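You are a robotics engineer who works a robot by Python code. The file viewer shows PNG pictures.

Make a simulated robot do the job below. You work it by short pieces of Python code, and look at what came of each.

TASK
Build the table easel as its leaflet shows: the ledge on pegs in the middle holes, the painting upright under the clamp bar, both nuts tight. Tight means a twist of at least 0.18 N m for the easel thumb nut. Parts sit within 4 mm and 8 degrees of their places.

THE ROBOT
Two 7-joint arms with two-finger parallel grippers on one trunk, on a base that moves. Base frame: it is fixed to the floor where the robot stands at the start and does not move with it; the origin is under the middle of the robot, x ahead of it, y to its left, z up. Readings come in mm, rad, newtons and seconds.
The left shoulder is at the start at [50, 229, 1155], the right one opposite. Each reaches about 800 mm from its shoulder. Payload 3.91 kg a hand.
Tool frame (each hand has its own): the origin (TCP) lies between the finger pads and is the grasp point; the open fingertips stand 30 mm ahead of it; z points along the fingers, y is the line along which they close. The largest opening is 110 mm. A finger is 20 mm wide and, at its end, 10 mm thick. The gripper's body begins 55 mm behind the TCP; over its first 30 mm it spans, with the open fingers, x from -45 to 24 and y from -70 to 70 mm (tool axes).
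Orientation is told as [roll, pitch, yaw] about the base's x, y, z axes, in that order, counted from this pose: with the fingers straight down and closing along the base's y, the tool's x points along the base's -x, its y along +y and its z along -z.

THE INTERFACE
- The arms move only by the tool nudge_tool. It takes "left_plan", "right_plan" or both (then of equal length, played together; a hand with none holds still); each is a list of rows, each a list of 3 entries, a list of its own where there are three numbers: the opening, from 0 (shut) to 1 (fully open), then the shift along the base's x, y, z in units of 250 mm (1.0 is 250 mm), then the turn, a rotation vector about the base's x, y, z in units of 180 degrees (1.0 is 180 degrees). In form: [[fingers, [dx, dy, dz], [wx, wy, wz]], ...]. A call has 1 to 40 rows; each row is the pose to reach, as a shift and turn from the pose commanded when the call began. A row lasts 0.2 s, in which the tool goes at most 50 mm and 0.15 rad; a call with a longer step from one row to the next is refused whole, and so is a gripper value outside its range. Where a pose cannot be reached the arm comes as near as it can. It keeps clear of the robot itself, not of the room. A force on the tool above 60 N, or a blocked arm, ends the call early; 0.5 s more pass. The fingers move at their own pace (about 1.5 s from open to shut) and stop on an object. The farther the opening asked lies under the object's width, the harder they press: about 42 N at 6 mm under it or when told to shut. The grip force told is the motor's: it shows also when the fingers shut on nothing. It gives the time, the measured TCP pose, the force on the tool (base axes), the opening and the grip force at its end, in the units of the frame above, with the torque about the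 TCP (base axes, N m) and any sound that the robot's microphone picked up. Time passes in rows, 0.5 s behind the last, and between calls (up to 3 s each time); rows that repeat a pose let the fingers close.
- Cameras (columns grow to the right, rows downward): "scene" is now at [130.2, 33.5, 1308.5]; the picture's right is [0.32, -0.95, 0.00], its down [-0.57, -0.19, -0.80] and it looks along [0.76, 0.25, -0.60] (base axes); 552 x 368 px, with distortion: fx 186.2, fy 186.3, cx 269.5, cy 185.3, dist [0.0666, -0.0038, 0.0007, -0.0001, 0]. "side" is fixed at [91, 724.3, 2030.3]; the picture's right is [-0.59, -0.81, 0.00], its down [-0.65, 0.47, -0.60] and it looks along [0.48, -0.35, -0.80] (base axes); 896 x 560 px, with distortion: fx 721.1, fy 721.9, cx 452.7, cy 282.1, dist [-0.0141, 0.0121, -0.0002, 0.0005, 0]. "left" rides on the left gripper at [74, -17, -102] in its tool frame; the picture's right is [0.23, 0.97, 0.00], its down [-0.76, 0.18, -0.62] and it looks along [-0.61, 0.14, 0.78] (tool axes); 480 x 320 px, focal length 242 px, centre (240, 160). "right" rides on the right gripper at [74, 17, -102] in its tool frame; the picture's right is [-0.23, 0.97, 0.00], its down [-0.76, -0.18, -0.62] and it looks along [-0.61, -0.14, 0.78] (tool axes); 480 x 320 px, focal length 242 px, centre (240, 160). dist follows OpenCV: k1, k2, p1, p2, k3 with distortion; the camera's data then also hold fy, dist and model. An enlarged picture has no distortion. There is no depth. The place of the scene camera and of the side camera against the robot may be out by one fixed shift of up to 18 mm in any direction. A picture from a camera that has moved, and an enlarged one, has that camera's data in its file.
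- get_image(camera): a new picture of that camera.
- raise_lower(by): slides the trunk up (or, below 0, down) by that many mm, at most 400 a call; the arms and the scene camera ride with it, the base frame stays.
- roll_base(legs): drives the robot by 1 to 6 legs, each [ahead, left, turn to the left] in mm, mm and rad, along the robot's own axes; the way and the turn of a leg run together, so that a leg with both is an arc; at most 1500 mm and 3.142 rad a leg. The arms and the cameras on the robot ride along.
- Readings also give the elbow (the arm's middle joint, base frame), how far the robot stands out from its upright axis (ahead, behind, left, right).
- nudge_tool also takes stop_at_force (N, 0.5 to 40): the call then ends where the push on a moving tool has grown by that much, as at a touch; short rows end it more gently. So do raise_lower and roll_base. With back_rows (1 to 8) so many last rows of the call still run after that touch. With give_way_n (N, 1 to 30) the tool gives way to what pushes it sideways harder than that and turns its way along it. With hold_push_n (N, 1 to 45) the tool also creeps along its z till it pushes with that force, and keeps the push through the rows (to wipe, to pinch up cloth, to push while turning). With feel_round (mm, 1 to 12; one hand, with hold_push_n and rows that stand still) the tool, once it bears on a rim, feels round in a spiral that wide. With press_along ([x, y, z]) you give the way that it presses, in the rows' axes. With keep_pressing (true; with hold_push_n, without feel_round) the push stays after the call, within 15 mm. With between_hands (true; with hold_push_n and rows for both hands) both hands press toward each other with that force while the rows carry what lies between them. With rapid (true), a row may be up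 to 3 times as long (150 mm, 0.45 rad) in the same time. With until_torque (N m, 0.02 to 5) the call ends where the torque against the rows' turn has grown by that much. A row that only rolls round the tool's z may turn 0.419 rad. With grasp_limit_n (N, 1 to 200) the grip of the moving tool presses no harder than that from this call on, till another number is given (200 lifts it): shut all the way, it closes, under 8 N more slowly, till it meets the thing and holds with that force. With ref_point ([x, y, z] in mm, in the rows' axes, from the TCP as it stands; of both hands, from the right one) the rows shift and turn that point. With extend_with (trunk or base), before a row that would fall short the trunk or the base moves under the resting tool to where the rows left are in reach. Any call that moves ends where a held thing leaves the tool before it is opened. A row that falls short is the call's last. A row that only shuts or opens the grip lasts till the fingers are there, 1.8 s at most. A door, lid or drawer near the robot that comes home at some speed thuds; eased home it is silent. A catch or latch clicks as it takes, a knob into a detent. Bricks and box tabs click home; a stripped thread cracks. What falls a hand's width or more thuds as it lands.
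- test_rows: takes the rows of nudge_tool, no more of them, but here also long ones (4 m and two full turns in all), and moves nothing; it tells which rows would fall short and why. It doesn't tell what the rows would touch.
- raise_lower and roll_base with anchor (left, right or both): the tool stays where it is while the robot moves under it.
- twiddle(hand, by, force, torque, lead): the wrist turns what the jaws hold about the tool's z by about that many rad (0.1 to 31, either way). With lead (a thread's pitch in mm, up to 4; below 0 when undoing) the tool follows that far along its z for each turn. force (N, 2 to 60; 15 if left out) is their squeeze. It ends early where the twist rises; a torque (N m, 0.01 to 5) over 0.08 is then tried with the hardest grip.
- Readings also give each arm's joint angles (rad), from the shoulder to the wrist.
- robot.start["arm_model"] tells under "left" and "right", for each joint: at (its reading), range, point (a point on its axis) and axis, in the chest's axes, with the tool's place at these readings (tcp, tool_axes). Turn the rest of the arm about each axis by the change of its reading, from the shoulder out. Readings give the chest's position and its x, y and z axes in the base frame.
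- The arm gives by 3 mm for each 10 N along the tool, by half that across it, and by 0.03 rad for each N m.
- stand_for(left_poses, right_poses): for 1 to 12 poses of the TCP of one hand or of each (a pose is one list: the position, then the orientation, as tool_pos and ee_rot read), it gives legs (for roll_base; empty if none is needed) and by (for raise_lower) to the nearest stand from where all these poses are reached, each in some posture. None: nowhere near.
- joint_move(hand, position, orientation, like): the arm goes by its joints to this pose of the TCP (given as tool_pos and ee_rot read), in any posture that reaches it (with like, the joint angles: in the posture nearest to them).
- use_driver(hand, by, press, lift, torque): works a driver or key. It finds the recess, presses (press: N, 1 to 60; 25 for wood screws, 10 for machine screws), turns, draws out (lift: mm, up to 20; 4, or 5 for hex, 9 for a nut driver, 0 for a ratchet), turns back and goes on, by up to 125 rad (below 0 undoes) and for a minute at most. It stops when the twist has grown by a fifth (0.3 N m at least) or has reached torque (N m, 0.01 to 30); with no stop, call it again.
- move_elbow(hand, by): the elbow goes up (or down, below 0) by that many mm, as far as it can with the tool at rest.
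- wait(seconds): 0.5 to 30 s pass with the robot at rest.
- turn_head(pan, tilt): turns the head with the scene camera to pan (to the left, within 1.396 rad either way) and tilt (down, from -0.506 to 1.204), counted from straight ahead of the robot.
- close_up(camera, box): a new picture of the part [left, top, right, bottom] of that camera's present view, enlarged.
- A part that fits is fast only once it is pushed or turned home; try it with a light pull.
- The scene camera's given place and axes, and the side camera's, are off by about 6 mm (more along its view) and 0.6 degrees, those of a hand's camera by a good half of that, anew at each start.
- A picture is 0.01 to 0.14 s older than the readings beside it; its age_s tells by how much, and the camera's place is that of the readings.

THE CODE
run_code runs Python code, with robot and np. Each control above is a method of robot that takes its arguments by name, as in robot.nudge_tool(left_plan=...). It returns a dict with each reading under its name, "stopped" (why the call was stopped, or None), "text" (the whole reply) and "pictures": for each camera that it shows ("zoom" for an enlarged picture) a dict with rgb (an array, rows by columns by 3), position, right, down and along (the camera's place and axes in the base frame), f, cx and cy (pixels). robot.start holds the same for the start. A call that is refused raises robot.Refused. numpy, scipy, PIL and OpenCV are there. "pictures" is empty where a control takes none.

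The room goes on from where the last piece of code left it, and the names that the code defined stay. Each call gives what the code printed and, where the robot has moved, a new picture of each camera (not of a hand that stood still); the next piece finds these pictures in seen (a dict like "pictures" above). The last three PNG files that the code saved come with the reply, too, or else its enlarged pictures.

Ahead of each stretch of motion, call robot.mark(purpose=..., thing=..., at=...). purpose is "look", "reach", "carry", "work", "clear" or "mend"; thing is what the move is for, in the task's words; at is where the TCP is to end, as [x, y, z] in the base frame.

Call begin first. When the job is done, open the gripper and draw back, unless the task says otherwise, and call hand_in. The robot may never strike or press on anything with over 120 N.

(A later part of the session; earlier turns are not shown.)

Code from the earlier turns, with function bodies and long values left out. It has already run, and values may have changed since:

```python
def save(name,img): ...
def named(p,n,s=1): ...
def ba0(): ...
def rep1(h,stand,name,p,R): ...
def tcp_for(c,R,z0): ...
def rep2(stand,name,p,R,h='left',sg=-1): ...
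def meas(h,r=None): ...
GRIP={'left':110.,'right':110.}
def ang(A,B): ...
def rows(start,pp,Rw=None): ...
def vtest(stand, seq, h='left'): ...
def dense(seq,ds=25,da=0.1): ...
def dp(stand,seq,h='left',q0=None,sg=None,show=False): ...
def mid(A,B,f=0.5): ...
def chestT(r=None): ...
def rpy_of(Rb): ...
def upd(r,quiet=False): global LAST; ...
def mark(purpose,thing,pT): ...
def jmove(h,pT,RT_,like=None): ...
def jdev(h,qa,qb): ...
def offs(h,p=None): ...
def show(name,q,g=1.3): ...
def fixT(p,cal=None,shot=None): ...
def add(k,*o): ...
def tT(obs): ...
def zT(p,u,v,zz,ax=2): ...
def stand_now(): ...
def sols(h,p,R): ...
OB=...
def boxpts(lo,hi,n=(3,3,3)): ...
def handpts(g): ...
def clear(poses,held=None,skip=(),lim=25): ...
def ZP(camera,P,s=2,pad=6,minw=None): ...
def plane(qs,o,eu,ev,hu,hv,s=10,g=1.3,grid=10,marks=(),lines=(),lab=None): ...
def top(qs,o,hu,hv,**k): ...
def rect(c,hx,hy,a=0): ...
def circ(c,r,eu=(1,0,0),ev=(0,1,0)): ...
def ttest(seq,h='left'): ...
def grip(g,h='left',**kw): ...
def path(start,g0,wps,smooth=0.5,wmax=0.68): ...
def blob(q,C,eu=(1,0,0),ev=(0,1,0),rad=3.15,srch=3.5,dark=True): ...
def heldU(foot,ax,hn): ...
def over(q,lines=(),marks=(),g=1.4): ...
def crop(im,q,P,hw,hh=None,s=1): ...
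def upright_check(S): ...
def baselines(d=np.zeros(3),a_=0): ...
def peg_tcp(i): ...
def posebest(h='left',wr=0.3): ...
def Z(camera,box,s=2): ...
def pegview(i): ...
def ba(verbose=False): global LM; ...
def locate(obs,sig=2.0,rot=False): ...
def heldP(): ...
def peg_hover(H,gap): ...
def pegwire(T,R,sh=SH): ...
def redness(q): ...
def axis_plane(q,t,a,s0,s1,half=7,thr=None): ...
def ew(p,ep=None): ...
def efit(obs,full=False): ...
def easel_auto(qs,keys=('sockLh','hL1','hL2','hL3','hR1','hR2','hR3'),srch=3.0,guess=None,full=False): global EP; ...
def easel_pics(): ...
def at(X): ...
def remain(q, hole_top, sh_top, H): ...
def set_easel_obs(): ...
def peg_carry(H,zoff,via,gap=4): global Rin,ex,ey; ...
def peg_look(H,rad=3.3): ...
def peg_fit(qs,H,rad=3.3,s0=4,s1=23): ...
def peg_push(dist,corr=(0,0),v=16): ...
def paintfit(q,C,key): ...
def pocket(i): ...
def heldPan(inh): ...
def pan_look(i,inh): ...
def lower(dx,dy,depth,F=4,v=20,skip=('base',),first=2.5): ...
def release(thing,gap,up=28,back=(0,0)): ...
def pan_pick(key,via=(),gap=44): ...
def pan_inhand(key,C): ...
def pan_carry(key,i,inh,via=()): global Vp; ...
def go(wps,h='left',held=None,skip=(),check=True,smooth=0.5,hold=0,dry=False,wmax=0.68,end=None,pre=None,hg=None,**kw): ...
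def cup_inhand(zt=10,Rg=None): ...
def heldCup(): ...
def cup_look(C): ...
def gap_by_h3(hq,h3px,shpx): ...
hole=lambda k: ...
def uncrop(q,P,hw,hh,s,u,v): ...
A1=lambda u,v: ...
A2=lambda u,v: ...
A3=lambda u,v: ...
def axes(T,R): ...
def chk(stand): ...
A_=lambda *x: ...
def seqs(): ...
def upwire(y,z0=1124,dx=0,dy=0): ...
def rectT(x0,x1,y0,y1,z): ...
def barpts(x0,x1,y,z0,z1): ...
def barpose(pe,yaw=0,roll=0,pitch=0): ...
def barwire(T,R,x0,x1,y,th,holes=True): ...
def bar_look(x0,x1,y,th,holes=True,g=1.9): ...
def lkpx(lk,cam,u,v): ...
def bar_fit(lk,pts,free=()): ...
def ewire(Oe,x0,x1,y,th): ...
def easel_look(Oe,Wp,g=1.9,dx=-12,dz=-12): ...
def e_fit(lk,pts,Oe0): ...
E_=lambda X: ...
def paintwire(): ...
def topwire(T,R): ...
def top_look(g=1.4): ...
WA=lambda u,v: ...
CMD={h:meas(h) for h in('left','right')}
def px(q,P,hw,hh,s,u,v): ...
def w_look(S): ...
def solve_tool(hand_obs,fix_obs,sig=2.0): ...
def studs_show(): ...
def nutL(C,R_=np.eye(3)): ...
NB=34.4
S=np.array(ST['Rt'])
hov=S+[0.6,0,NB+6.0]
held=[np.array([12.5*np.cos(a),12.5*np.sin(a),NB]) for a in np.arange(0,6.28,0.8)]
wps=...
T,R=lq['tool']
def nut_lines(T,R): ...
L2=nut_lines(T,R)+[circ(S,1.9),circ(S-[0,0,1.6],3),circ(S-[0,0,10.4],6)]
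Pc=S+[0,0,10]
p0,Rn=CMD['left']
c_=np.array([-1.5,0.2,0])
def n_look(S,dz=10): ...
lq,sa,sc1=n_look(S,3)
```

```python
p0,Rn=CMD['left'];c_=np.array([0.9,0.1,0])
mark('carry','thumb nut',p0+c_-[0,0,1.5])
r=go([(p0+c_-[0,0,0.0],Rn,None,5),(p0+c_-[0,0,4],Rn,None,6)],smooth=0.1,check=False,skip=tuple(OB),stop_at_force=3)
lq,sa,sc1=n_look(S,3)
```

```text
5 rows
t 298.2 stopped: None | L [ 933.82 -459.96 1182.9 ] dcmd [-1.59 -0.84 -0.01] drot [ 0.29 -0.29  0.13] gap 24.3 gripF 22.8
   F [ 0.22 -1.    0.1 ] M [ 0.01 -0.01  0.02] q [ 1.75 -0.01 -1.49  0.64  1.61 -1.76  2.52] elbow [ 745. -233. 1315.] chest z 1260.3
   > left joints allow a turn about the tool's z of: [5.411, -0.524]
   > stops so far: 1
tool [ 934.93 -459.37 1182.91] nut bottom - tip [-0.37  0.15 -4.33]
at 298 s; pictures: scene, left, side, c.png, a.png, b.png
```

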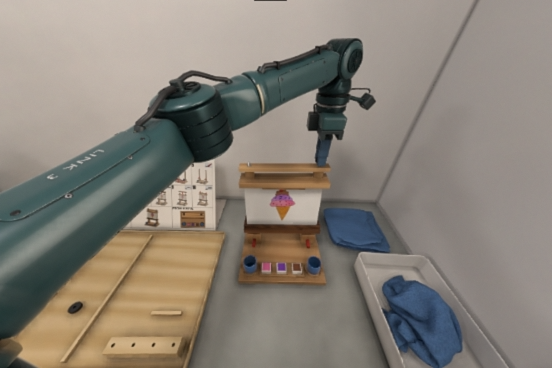

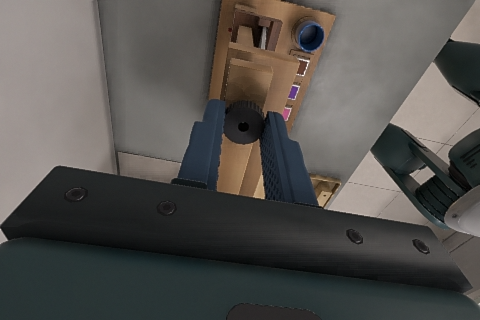

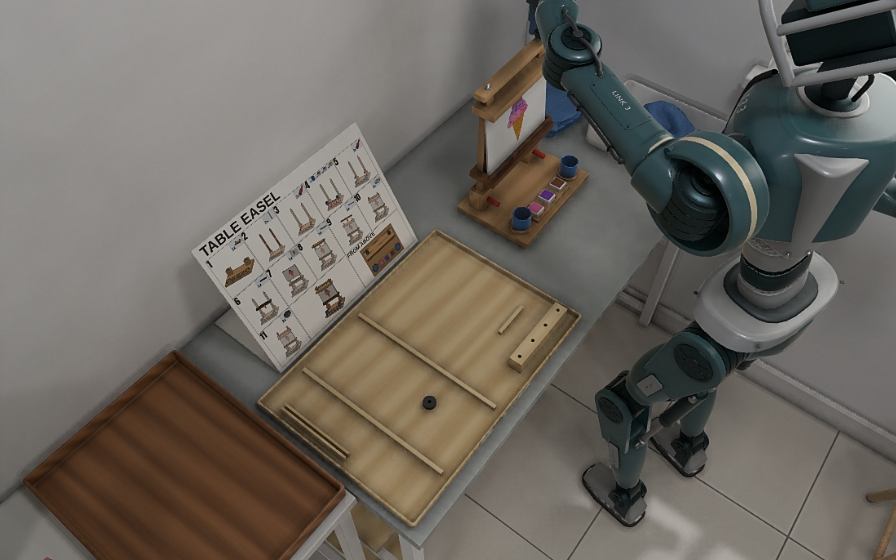

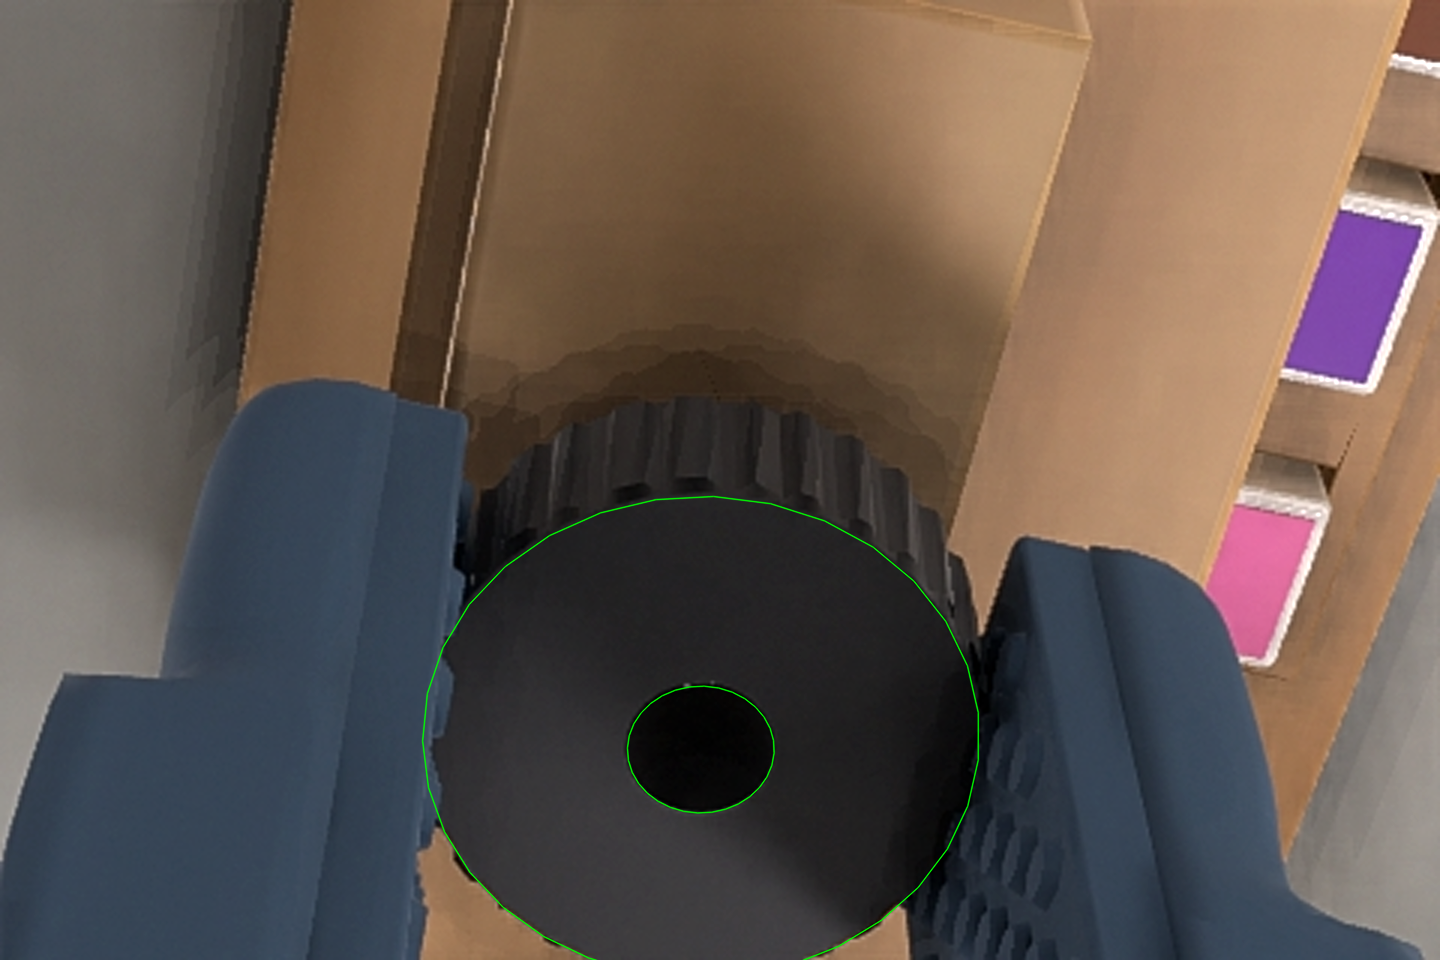

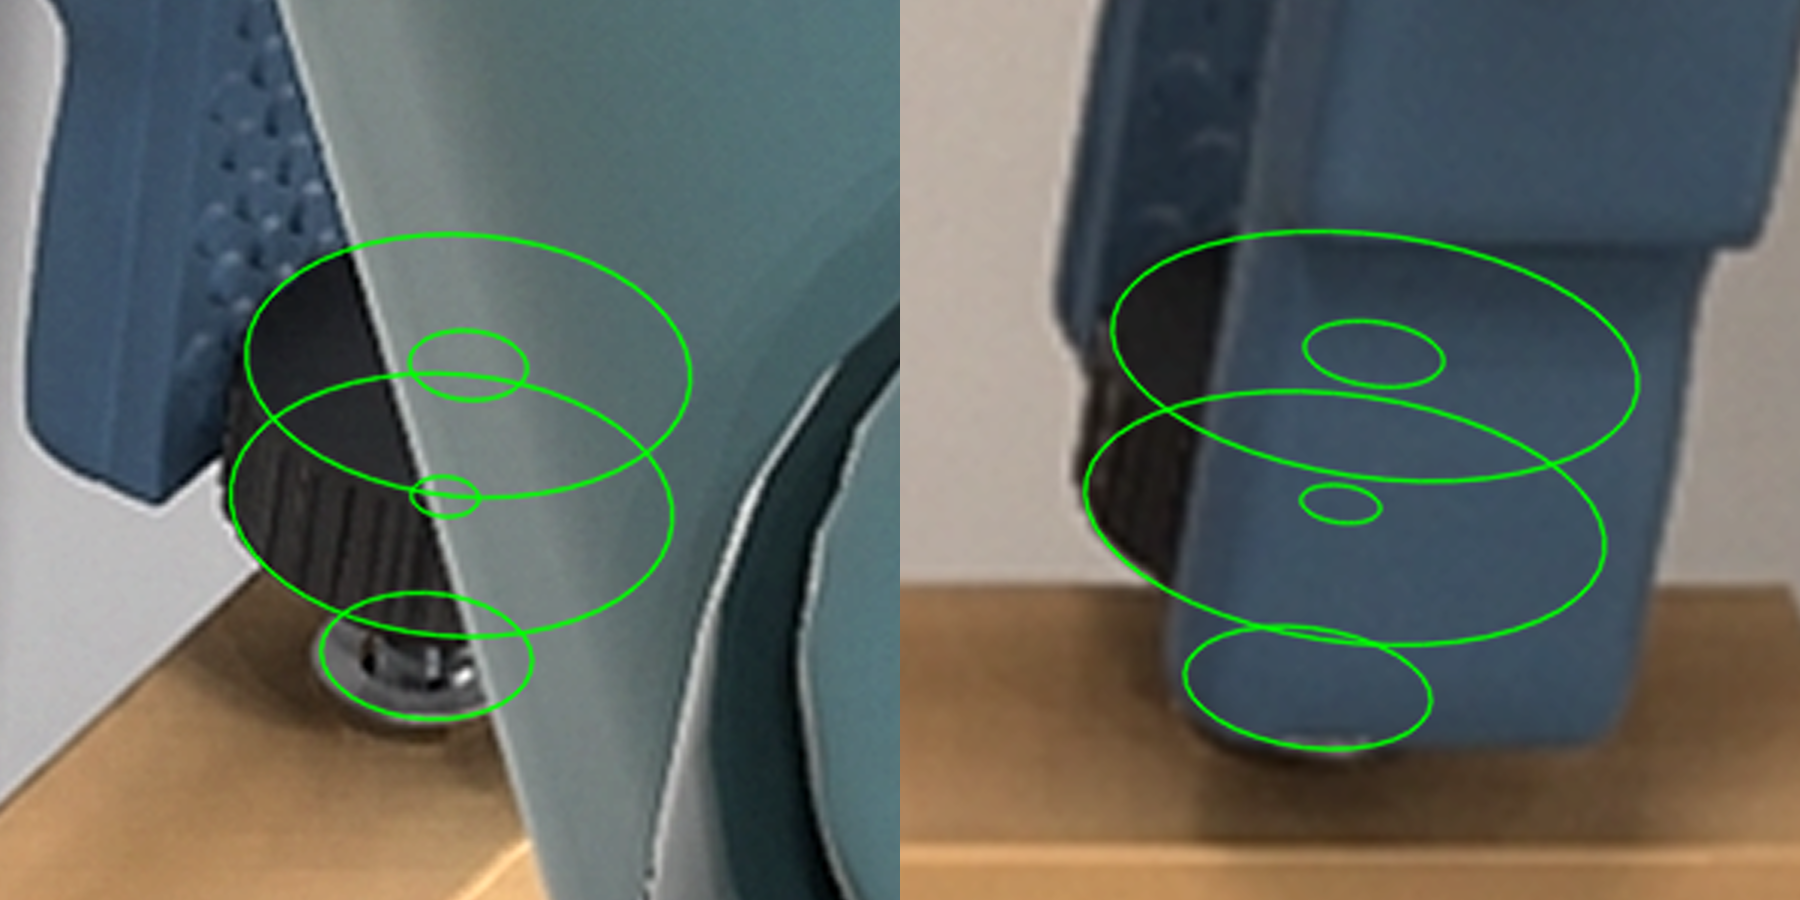

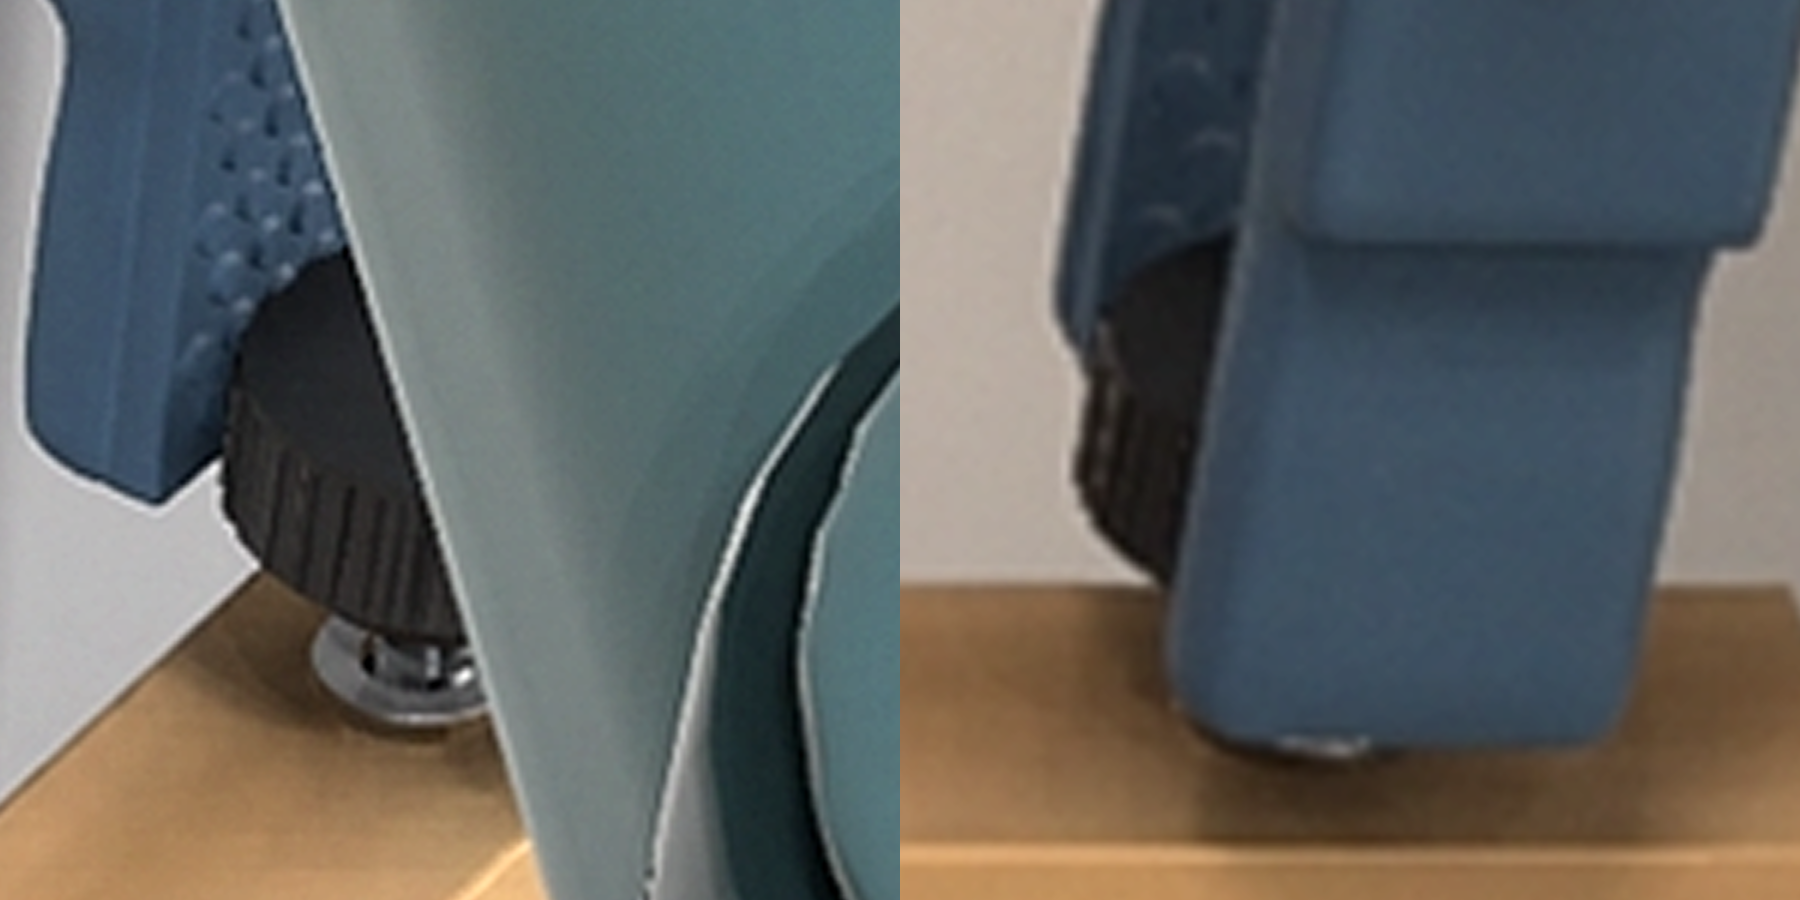

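```python
p0,Rn=CMD['left']
mark('carry','thumb nut',p0-[0,0,2])
r=go([(p0-[0,0,6.5],Rn,None,7)],smooth=0.1,check=False,skip=tuple(OB),stop_at_force=3)
print('nut bottom - tip',posebest()[0][2]-NB-S[2])
n=13;plan=[[0.,[0,0,0],[0,0,-0.4*(k+1)/np.pi]] for k in range(n)]
print(robot.test_rows(left_plan=plan)['text'])
```

```text
6 rows
t 299.8 stopped: stopped in row 5 (left hand): the force on the tool changed by as much as was asked; the commanded pose now lies on the row's line, as far along as the tool got | L [ 934.54 -457.88 1180.8 ] dcmd [-0.87  1.24 -0.04] drot [ 0.29 -0.29  0.13] gap 24.3 gripF 22.2
   F [-0.27  0.5   0.6 ] M [ 0.02 -0.03 -0.03] q [ 1.74 -0.01 -1.49  0.65  1.6  -1.76  2.52] elbow [ 745. -232. 1315.] chest z 1260.3
   > left joints allow a turn about the tool's z of: [5.411, -0.524]
   > stops so far: 1
   > stopped in row 5 (left hand): the force on the tool changed by as much as was asked; the commanded pose now lies on the row's line, as far along as the tool got
nut bottom - tip -6.407813940109236
every row is in reach
at 300 s; pictures: scene, side
```

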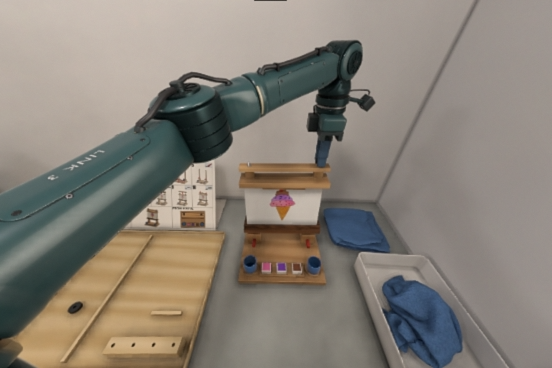

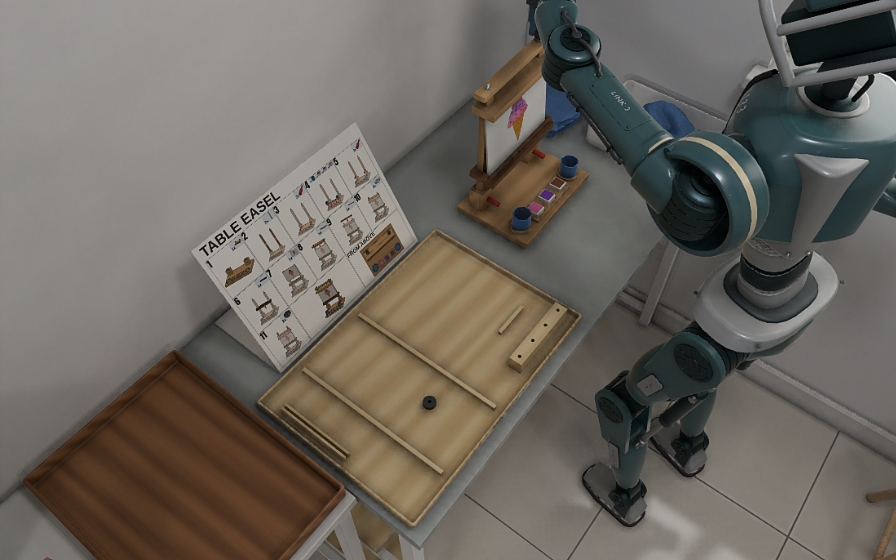

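```python
p0,Rn=CMD['left'];z0=meas('left')[0][2]
mark('work','thumb nut',p0-[0,0,1])
r=robot.nudge_tool(left_plan=plan,hold_push_n=4,until_torque=0.12)
CMD['left']=meas('left',r);upd(r);print('dz',meas('left')[0][2]-z0, np.degrees(np.arctan2(*CMD['left'][1][1::-1,0])))
lq,sa,sc1=n_look(S,0)
```

```text
t 303.5 stopped: None | L [ 931.81 -459.36 1180.5 ] dcmd [0. 0. 0.] drot [0. 0. 0.] gap 24.3 gripF 22.1
   F [ 0.2  -0.37  2.8 ] M [-0.02 -0.02  0.03] q [ 1.68 -0.02 -1.3   0.65  1.42 -1.82 -2.69] elbow [ 742. -235. 1301.] chest z 1260.3
   > left joints allow a turn about the tool's z of: [0.175, -5.76]
   > stops so far: 1
dz -0.2999999999999545 -28.050408231537986
tool [ 931.81 -459.36 1180.5 ] nut bottom - tip [-3.54  0.1  -6.74]
at 303 s; pictures: scene, left, side, c.png, a.png, b.png
```

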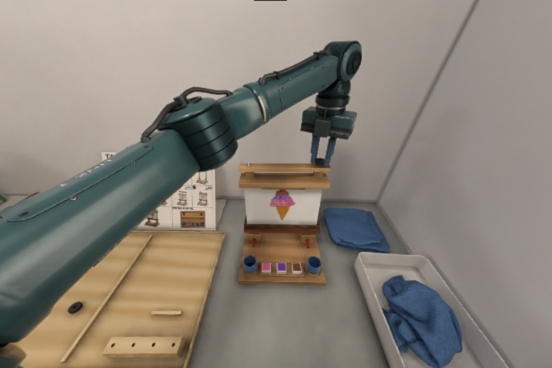

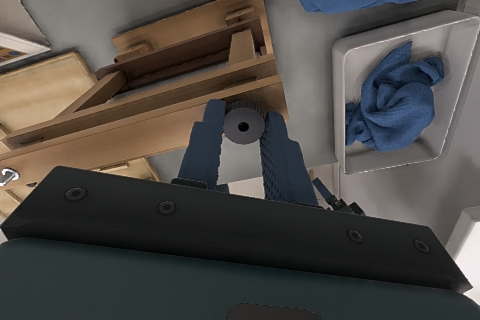

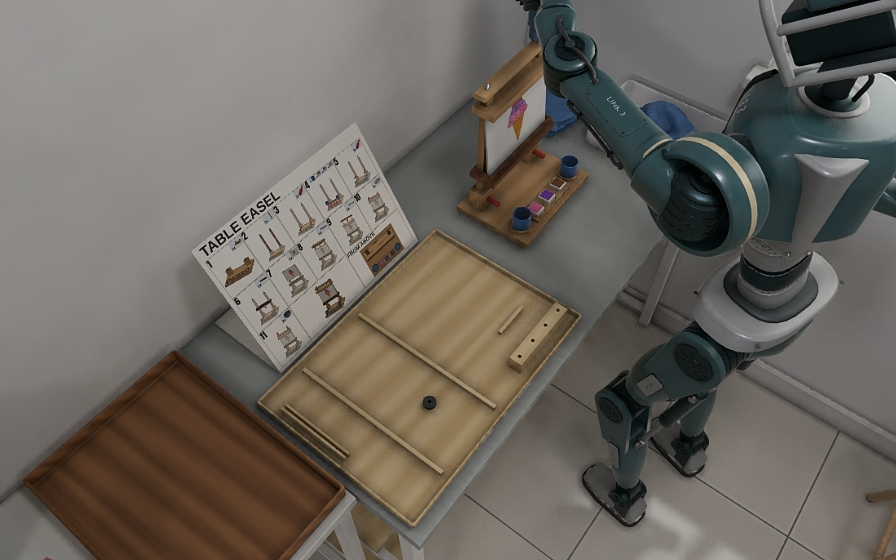

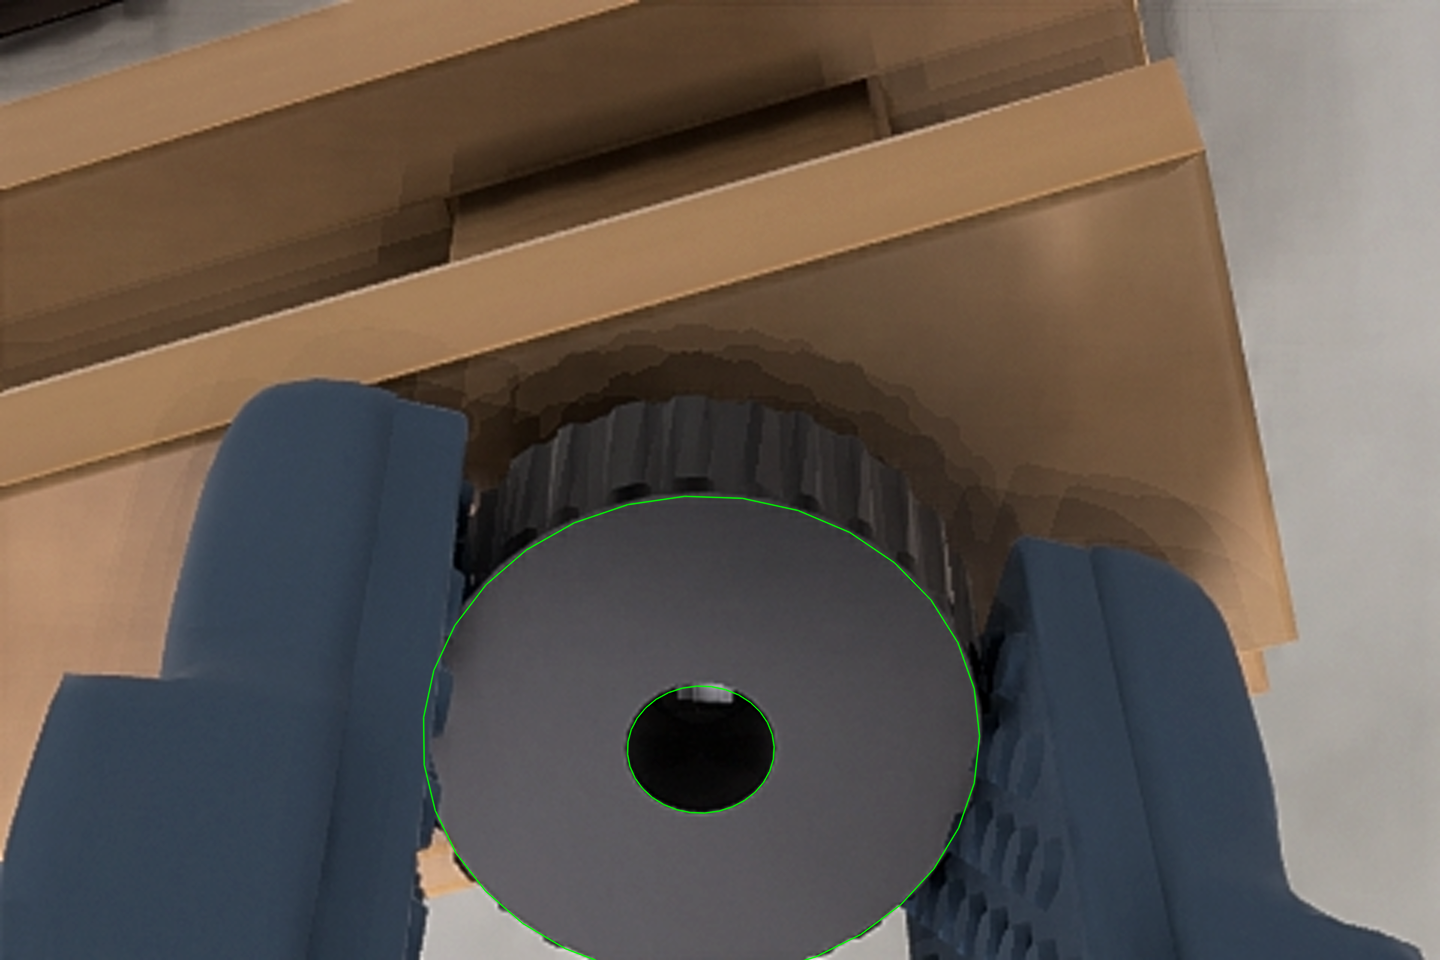

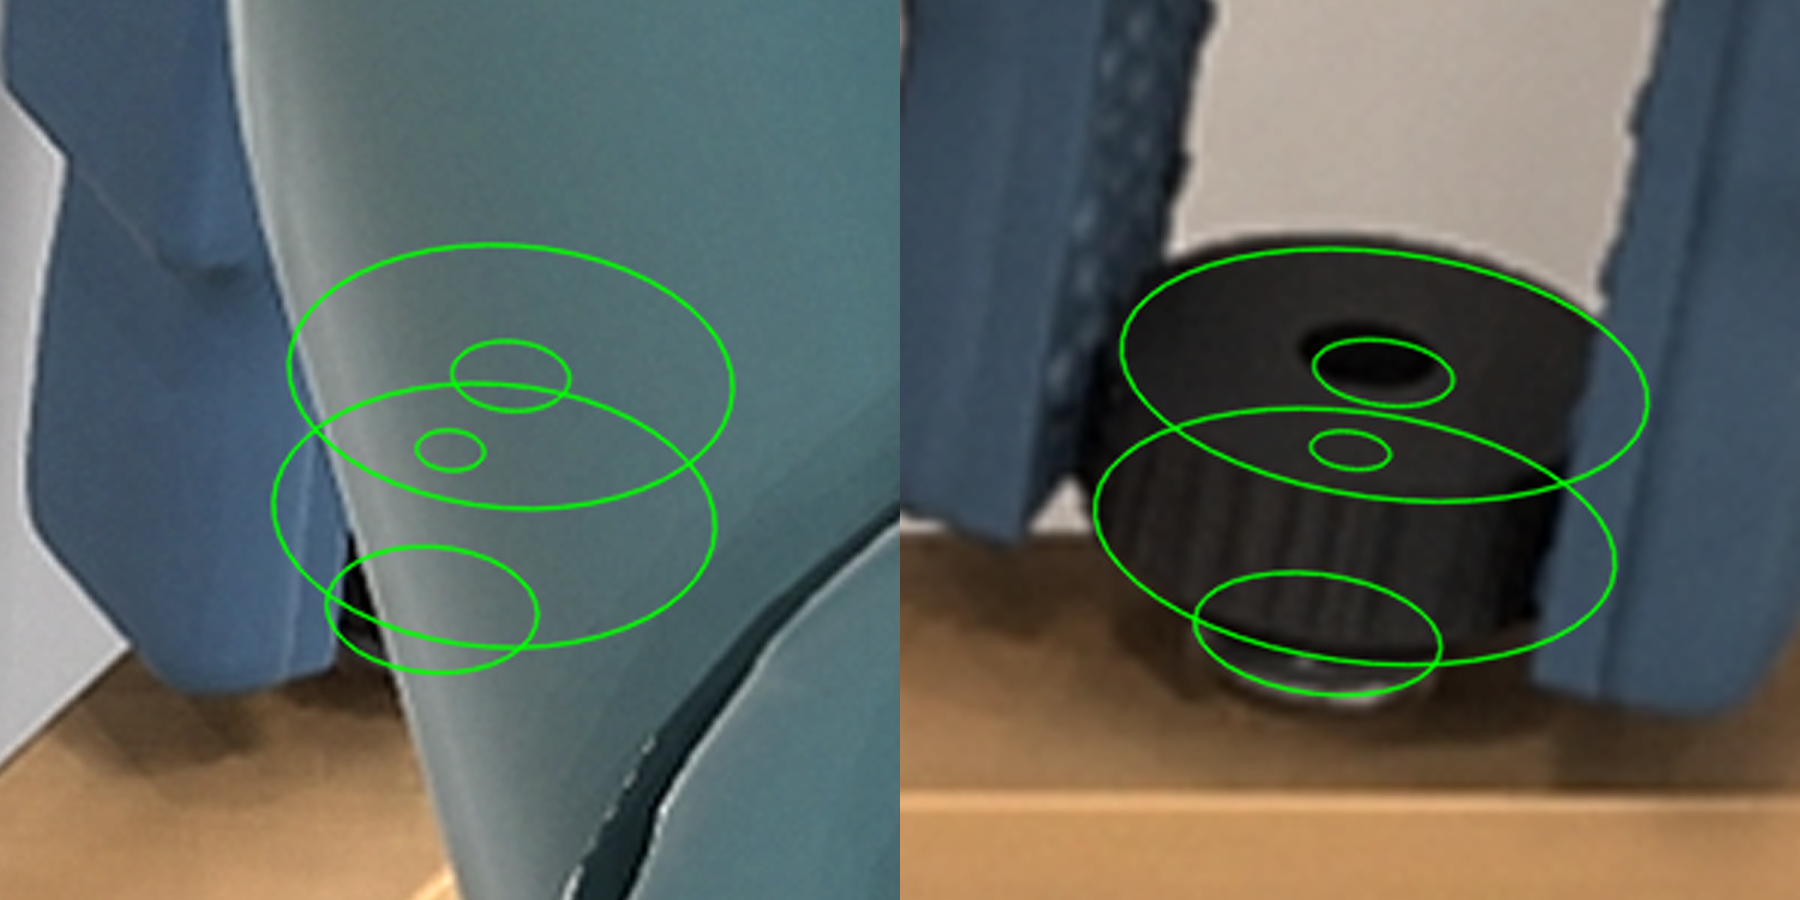

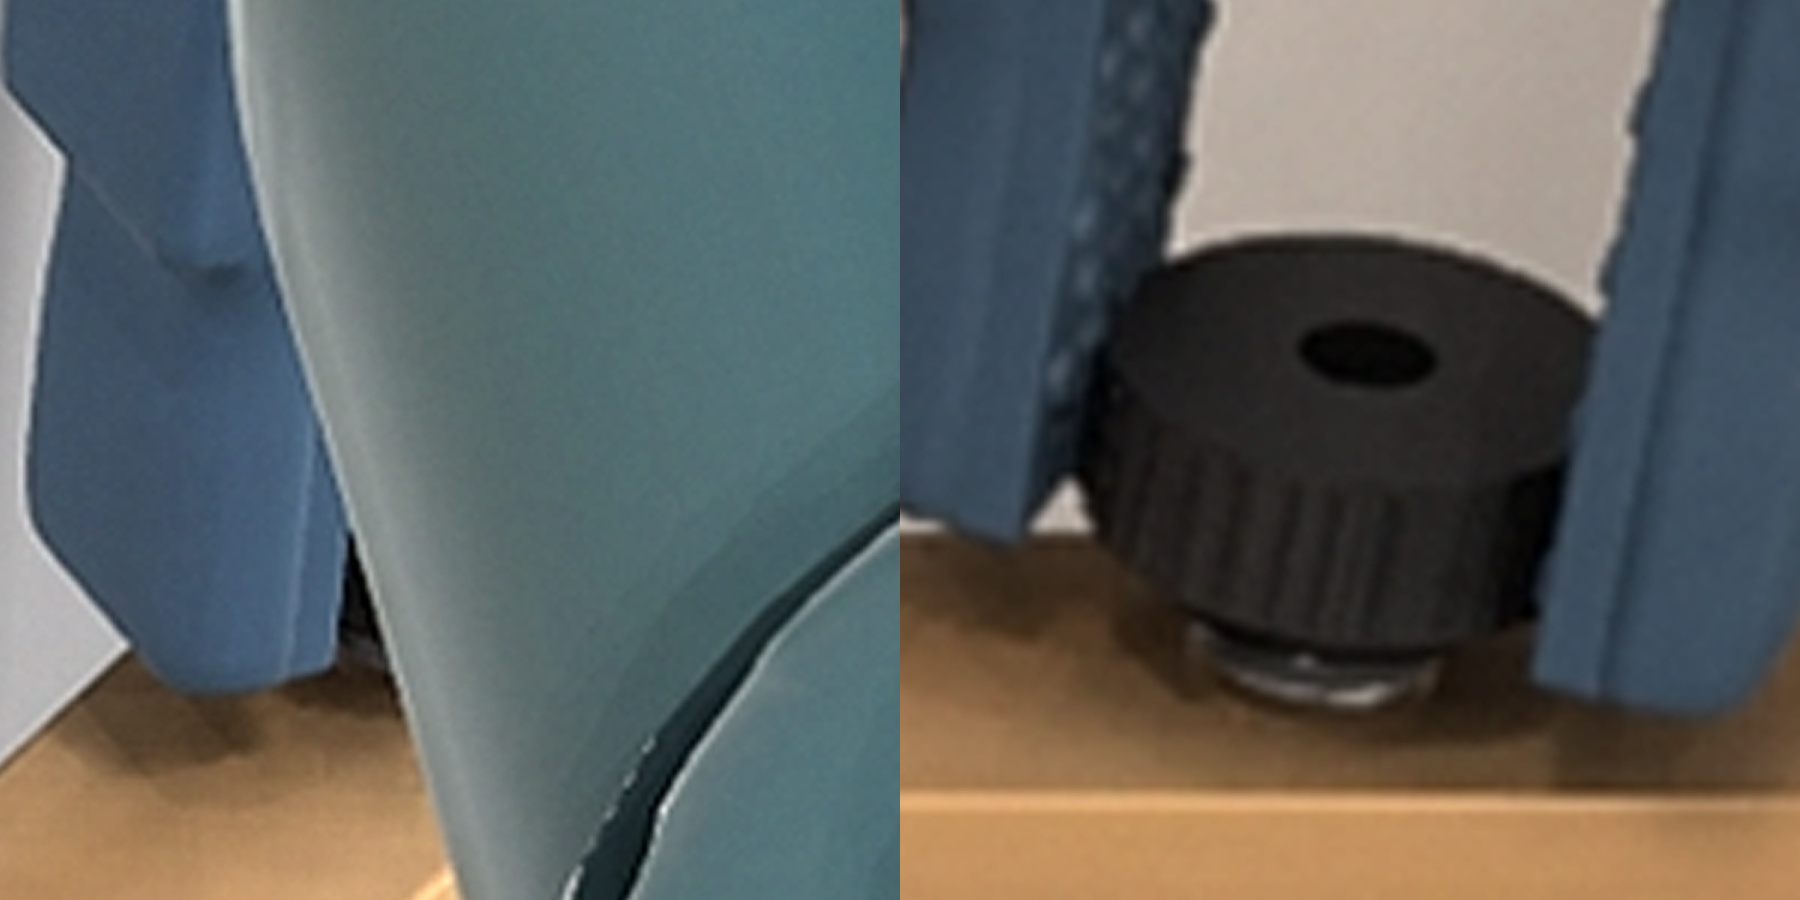

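```python
mark('work','thumb nut',S+[0,0,NB-10.4])
z0=meas('left')[0][2]
r=robot.twiddle(hand='left',by=31,force=15,torque=0.26,lead=1.0)
CMD['left']=meas('left',r);GRIP['left']=r['left_finger_gap'];upd(r);print('dz',meas('left')[0][2]-z0, np.degrees(np.arctan2(*CMD['left'][1][1::-1,0])))
print(r['text'])
lq,sa,sc1=n_look(S,0)
```

```text
t 369.7 stopped: None | L [ 933.06 -460.78 1177.2 ] dcmd [0. 0. 0.] drot [0. 0. 0.] gap 38.1 gripF 0.1
   F [-0.45  0.24 -0.6 ] M [0.   0.   0.01] q [ 1.54 -0.09 -0.86  0.66  0.94 -1.96 -2.57] elbow [ 741. -253. 1263.] chest z 1260.3
   > stops so far: 1
   > fingers rolled: 18.675
   > strokes: 7
dz -3.2999999999999545 -18.596604611879396
clock: 369.7
left_tool_pos: [1025.5, -176.8, 1177.2]
left_ee_rot: [-0.015, 0.007, 3.105]
left_force: [-0.5, 0.1, -0.6]
left_mean force: [0.41, 0.2, -0.05]
left_ft_torque: [0.0, 0.0, 0.01]
left_finger_gap: 38.1
left_grip_force: 0.1
left_joint angles: [1.541, -0.087, -0.859, 0.663, 0.939, -1.962, -2.573]
left_elbow: [782.3, -32.5, 1263.1]
right_tool_pos: [605.8, -428.6, 819.5]
right_ee_rot: [0.179, 0.244, -0.889]
right_force: [-0.7, 0.5, 0.0]
right_mean force: [-0.09, 0.14, -0.12]
right_ft_torque: [0.02, 0.0, -0.01]
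right_finger_gap: 110.0
right_grip_force: 0.1
right_joint angles: [-0.656, 0.367, -0.042, 2.276, -2.587, 1.511, -1.969]
right_elbow: [317.6, -562.6, 1019.4]
trunk travel left (down, up): [-480.0, 23.0]
robot x, y, heading: [425.8, -218.6, 0.004]
stands out: [699.0, 295.0, 295.0, 401.0]
chest position: [426.7, -220.3, 1260.3]
chest axes: [[1.0, 0.0052, 0.0], [-0.0052, 1.0, 0.0], [0.0, 0.0, 1.0]]
head pan, tilt: [0.321, 0.639]
stops so far: 1
fingers rolled: 18.675
strokes: 7
tool [ 933.06 -460.78 1177.2 ] nut bottom - tip [ -1.96  -0.95 -10.03]
at 370 s; pictures: scene, left, side, c.png, a.png, b.png
```

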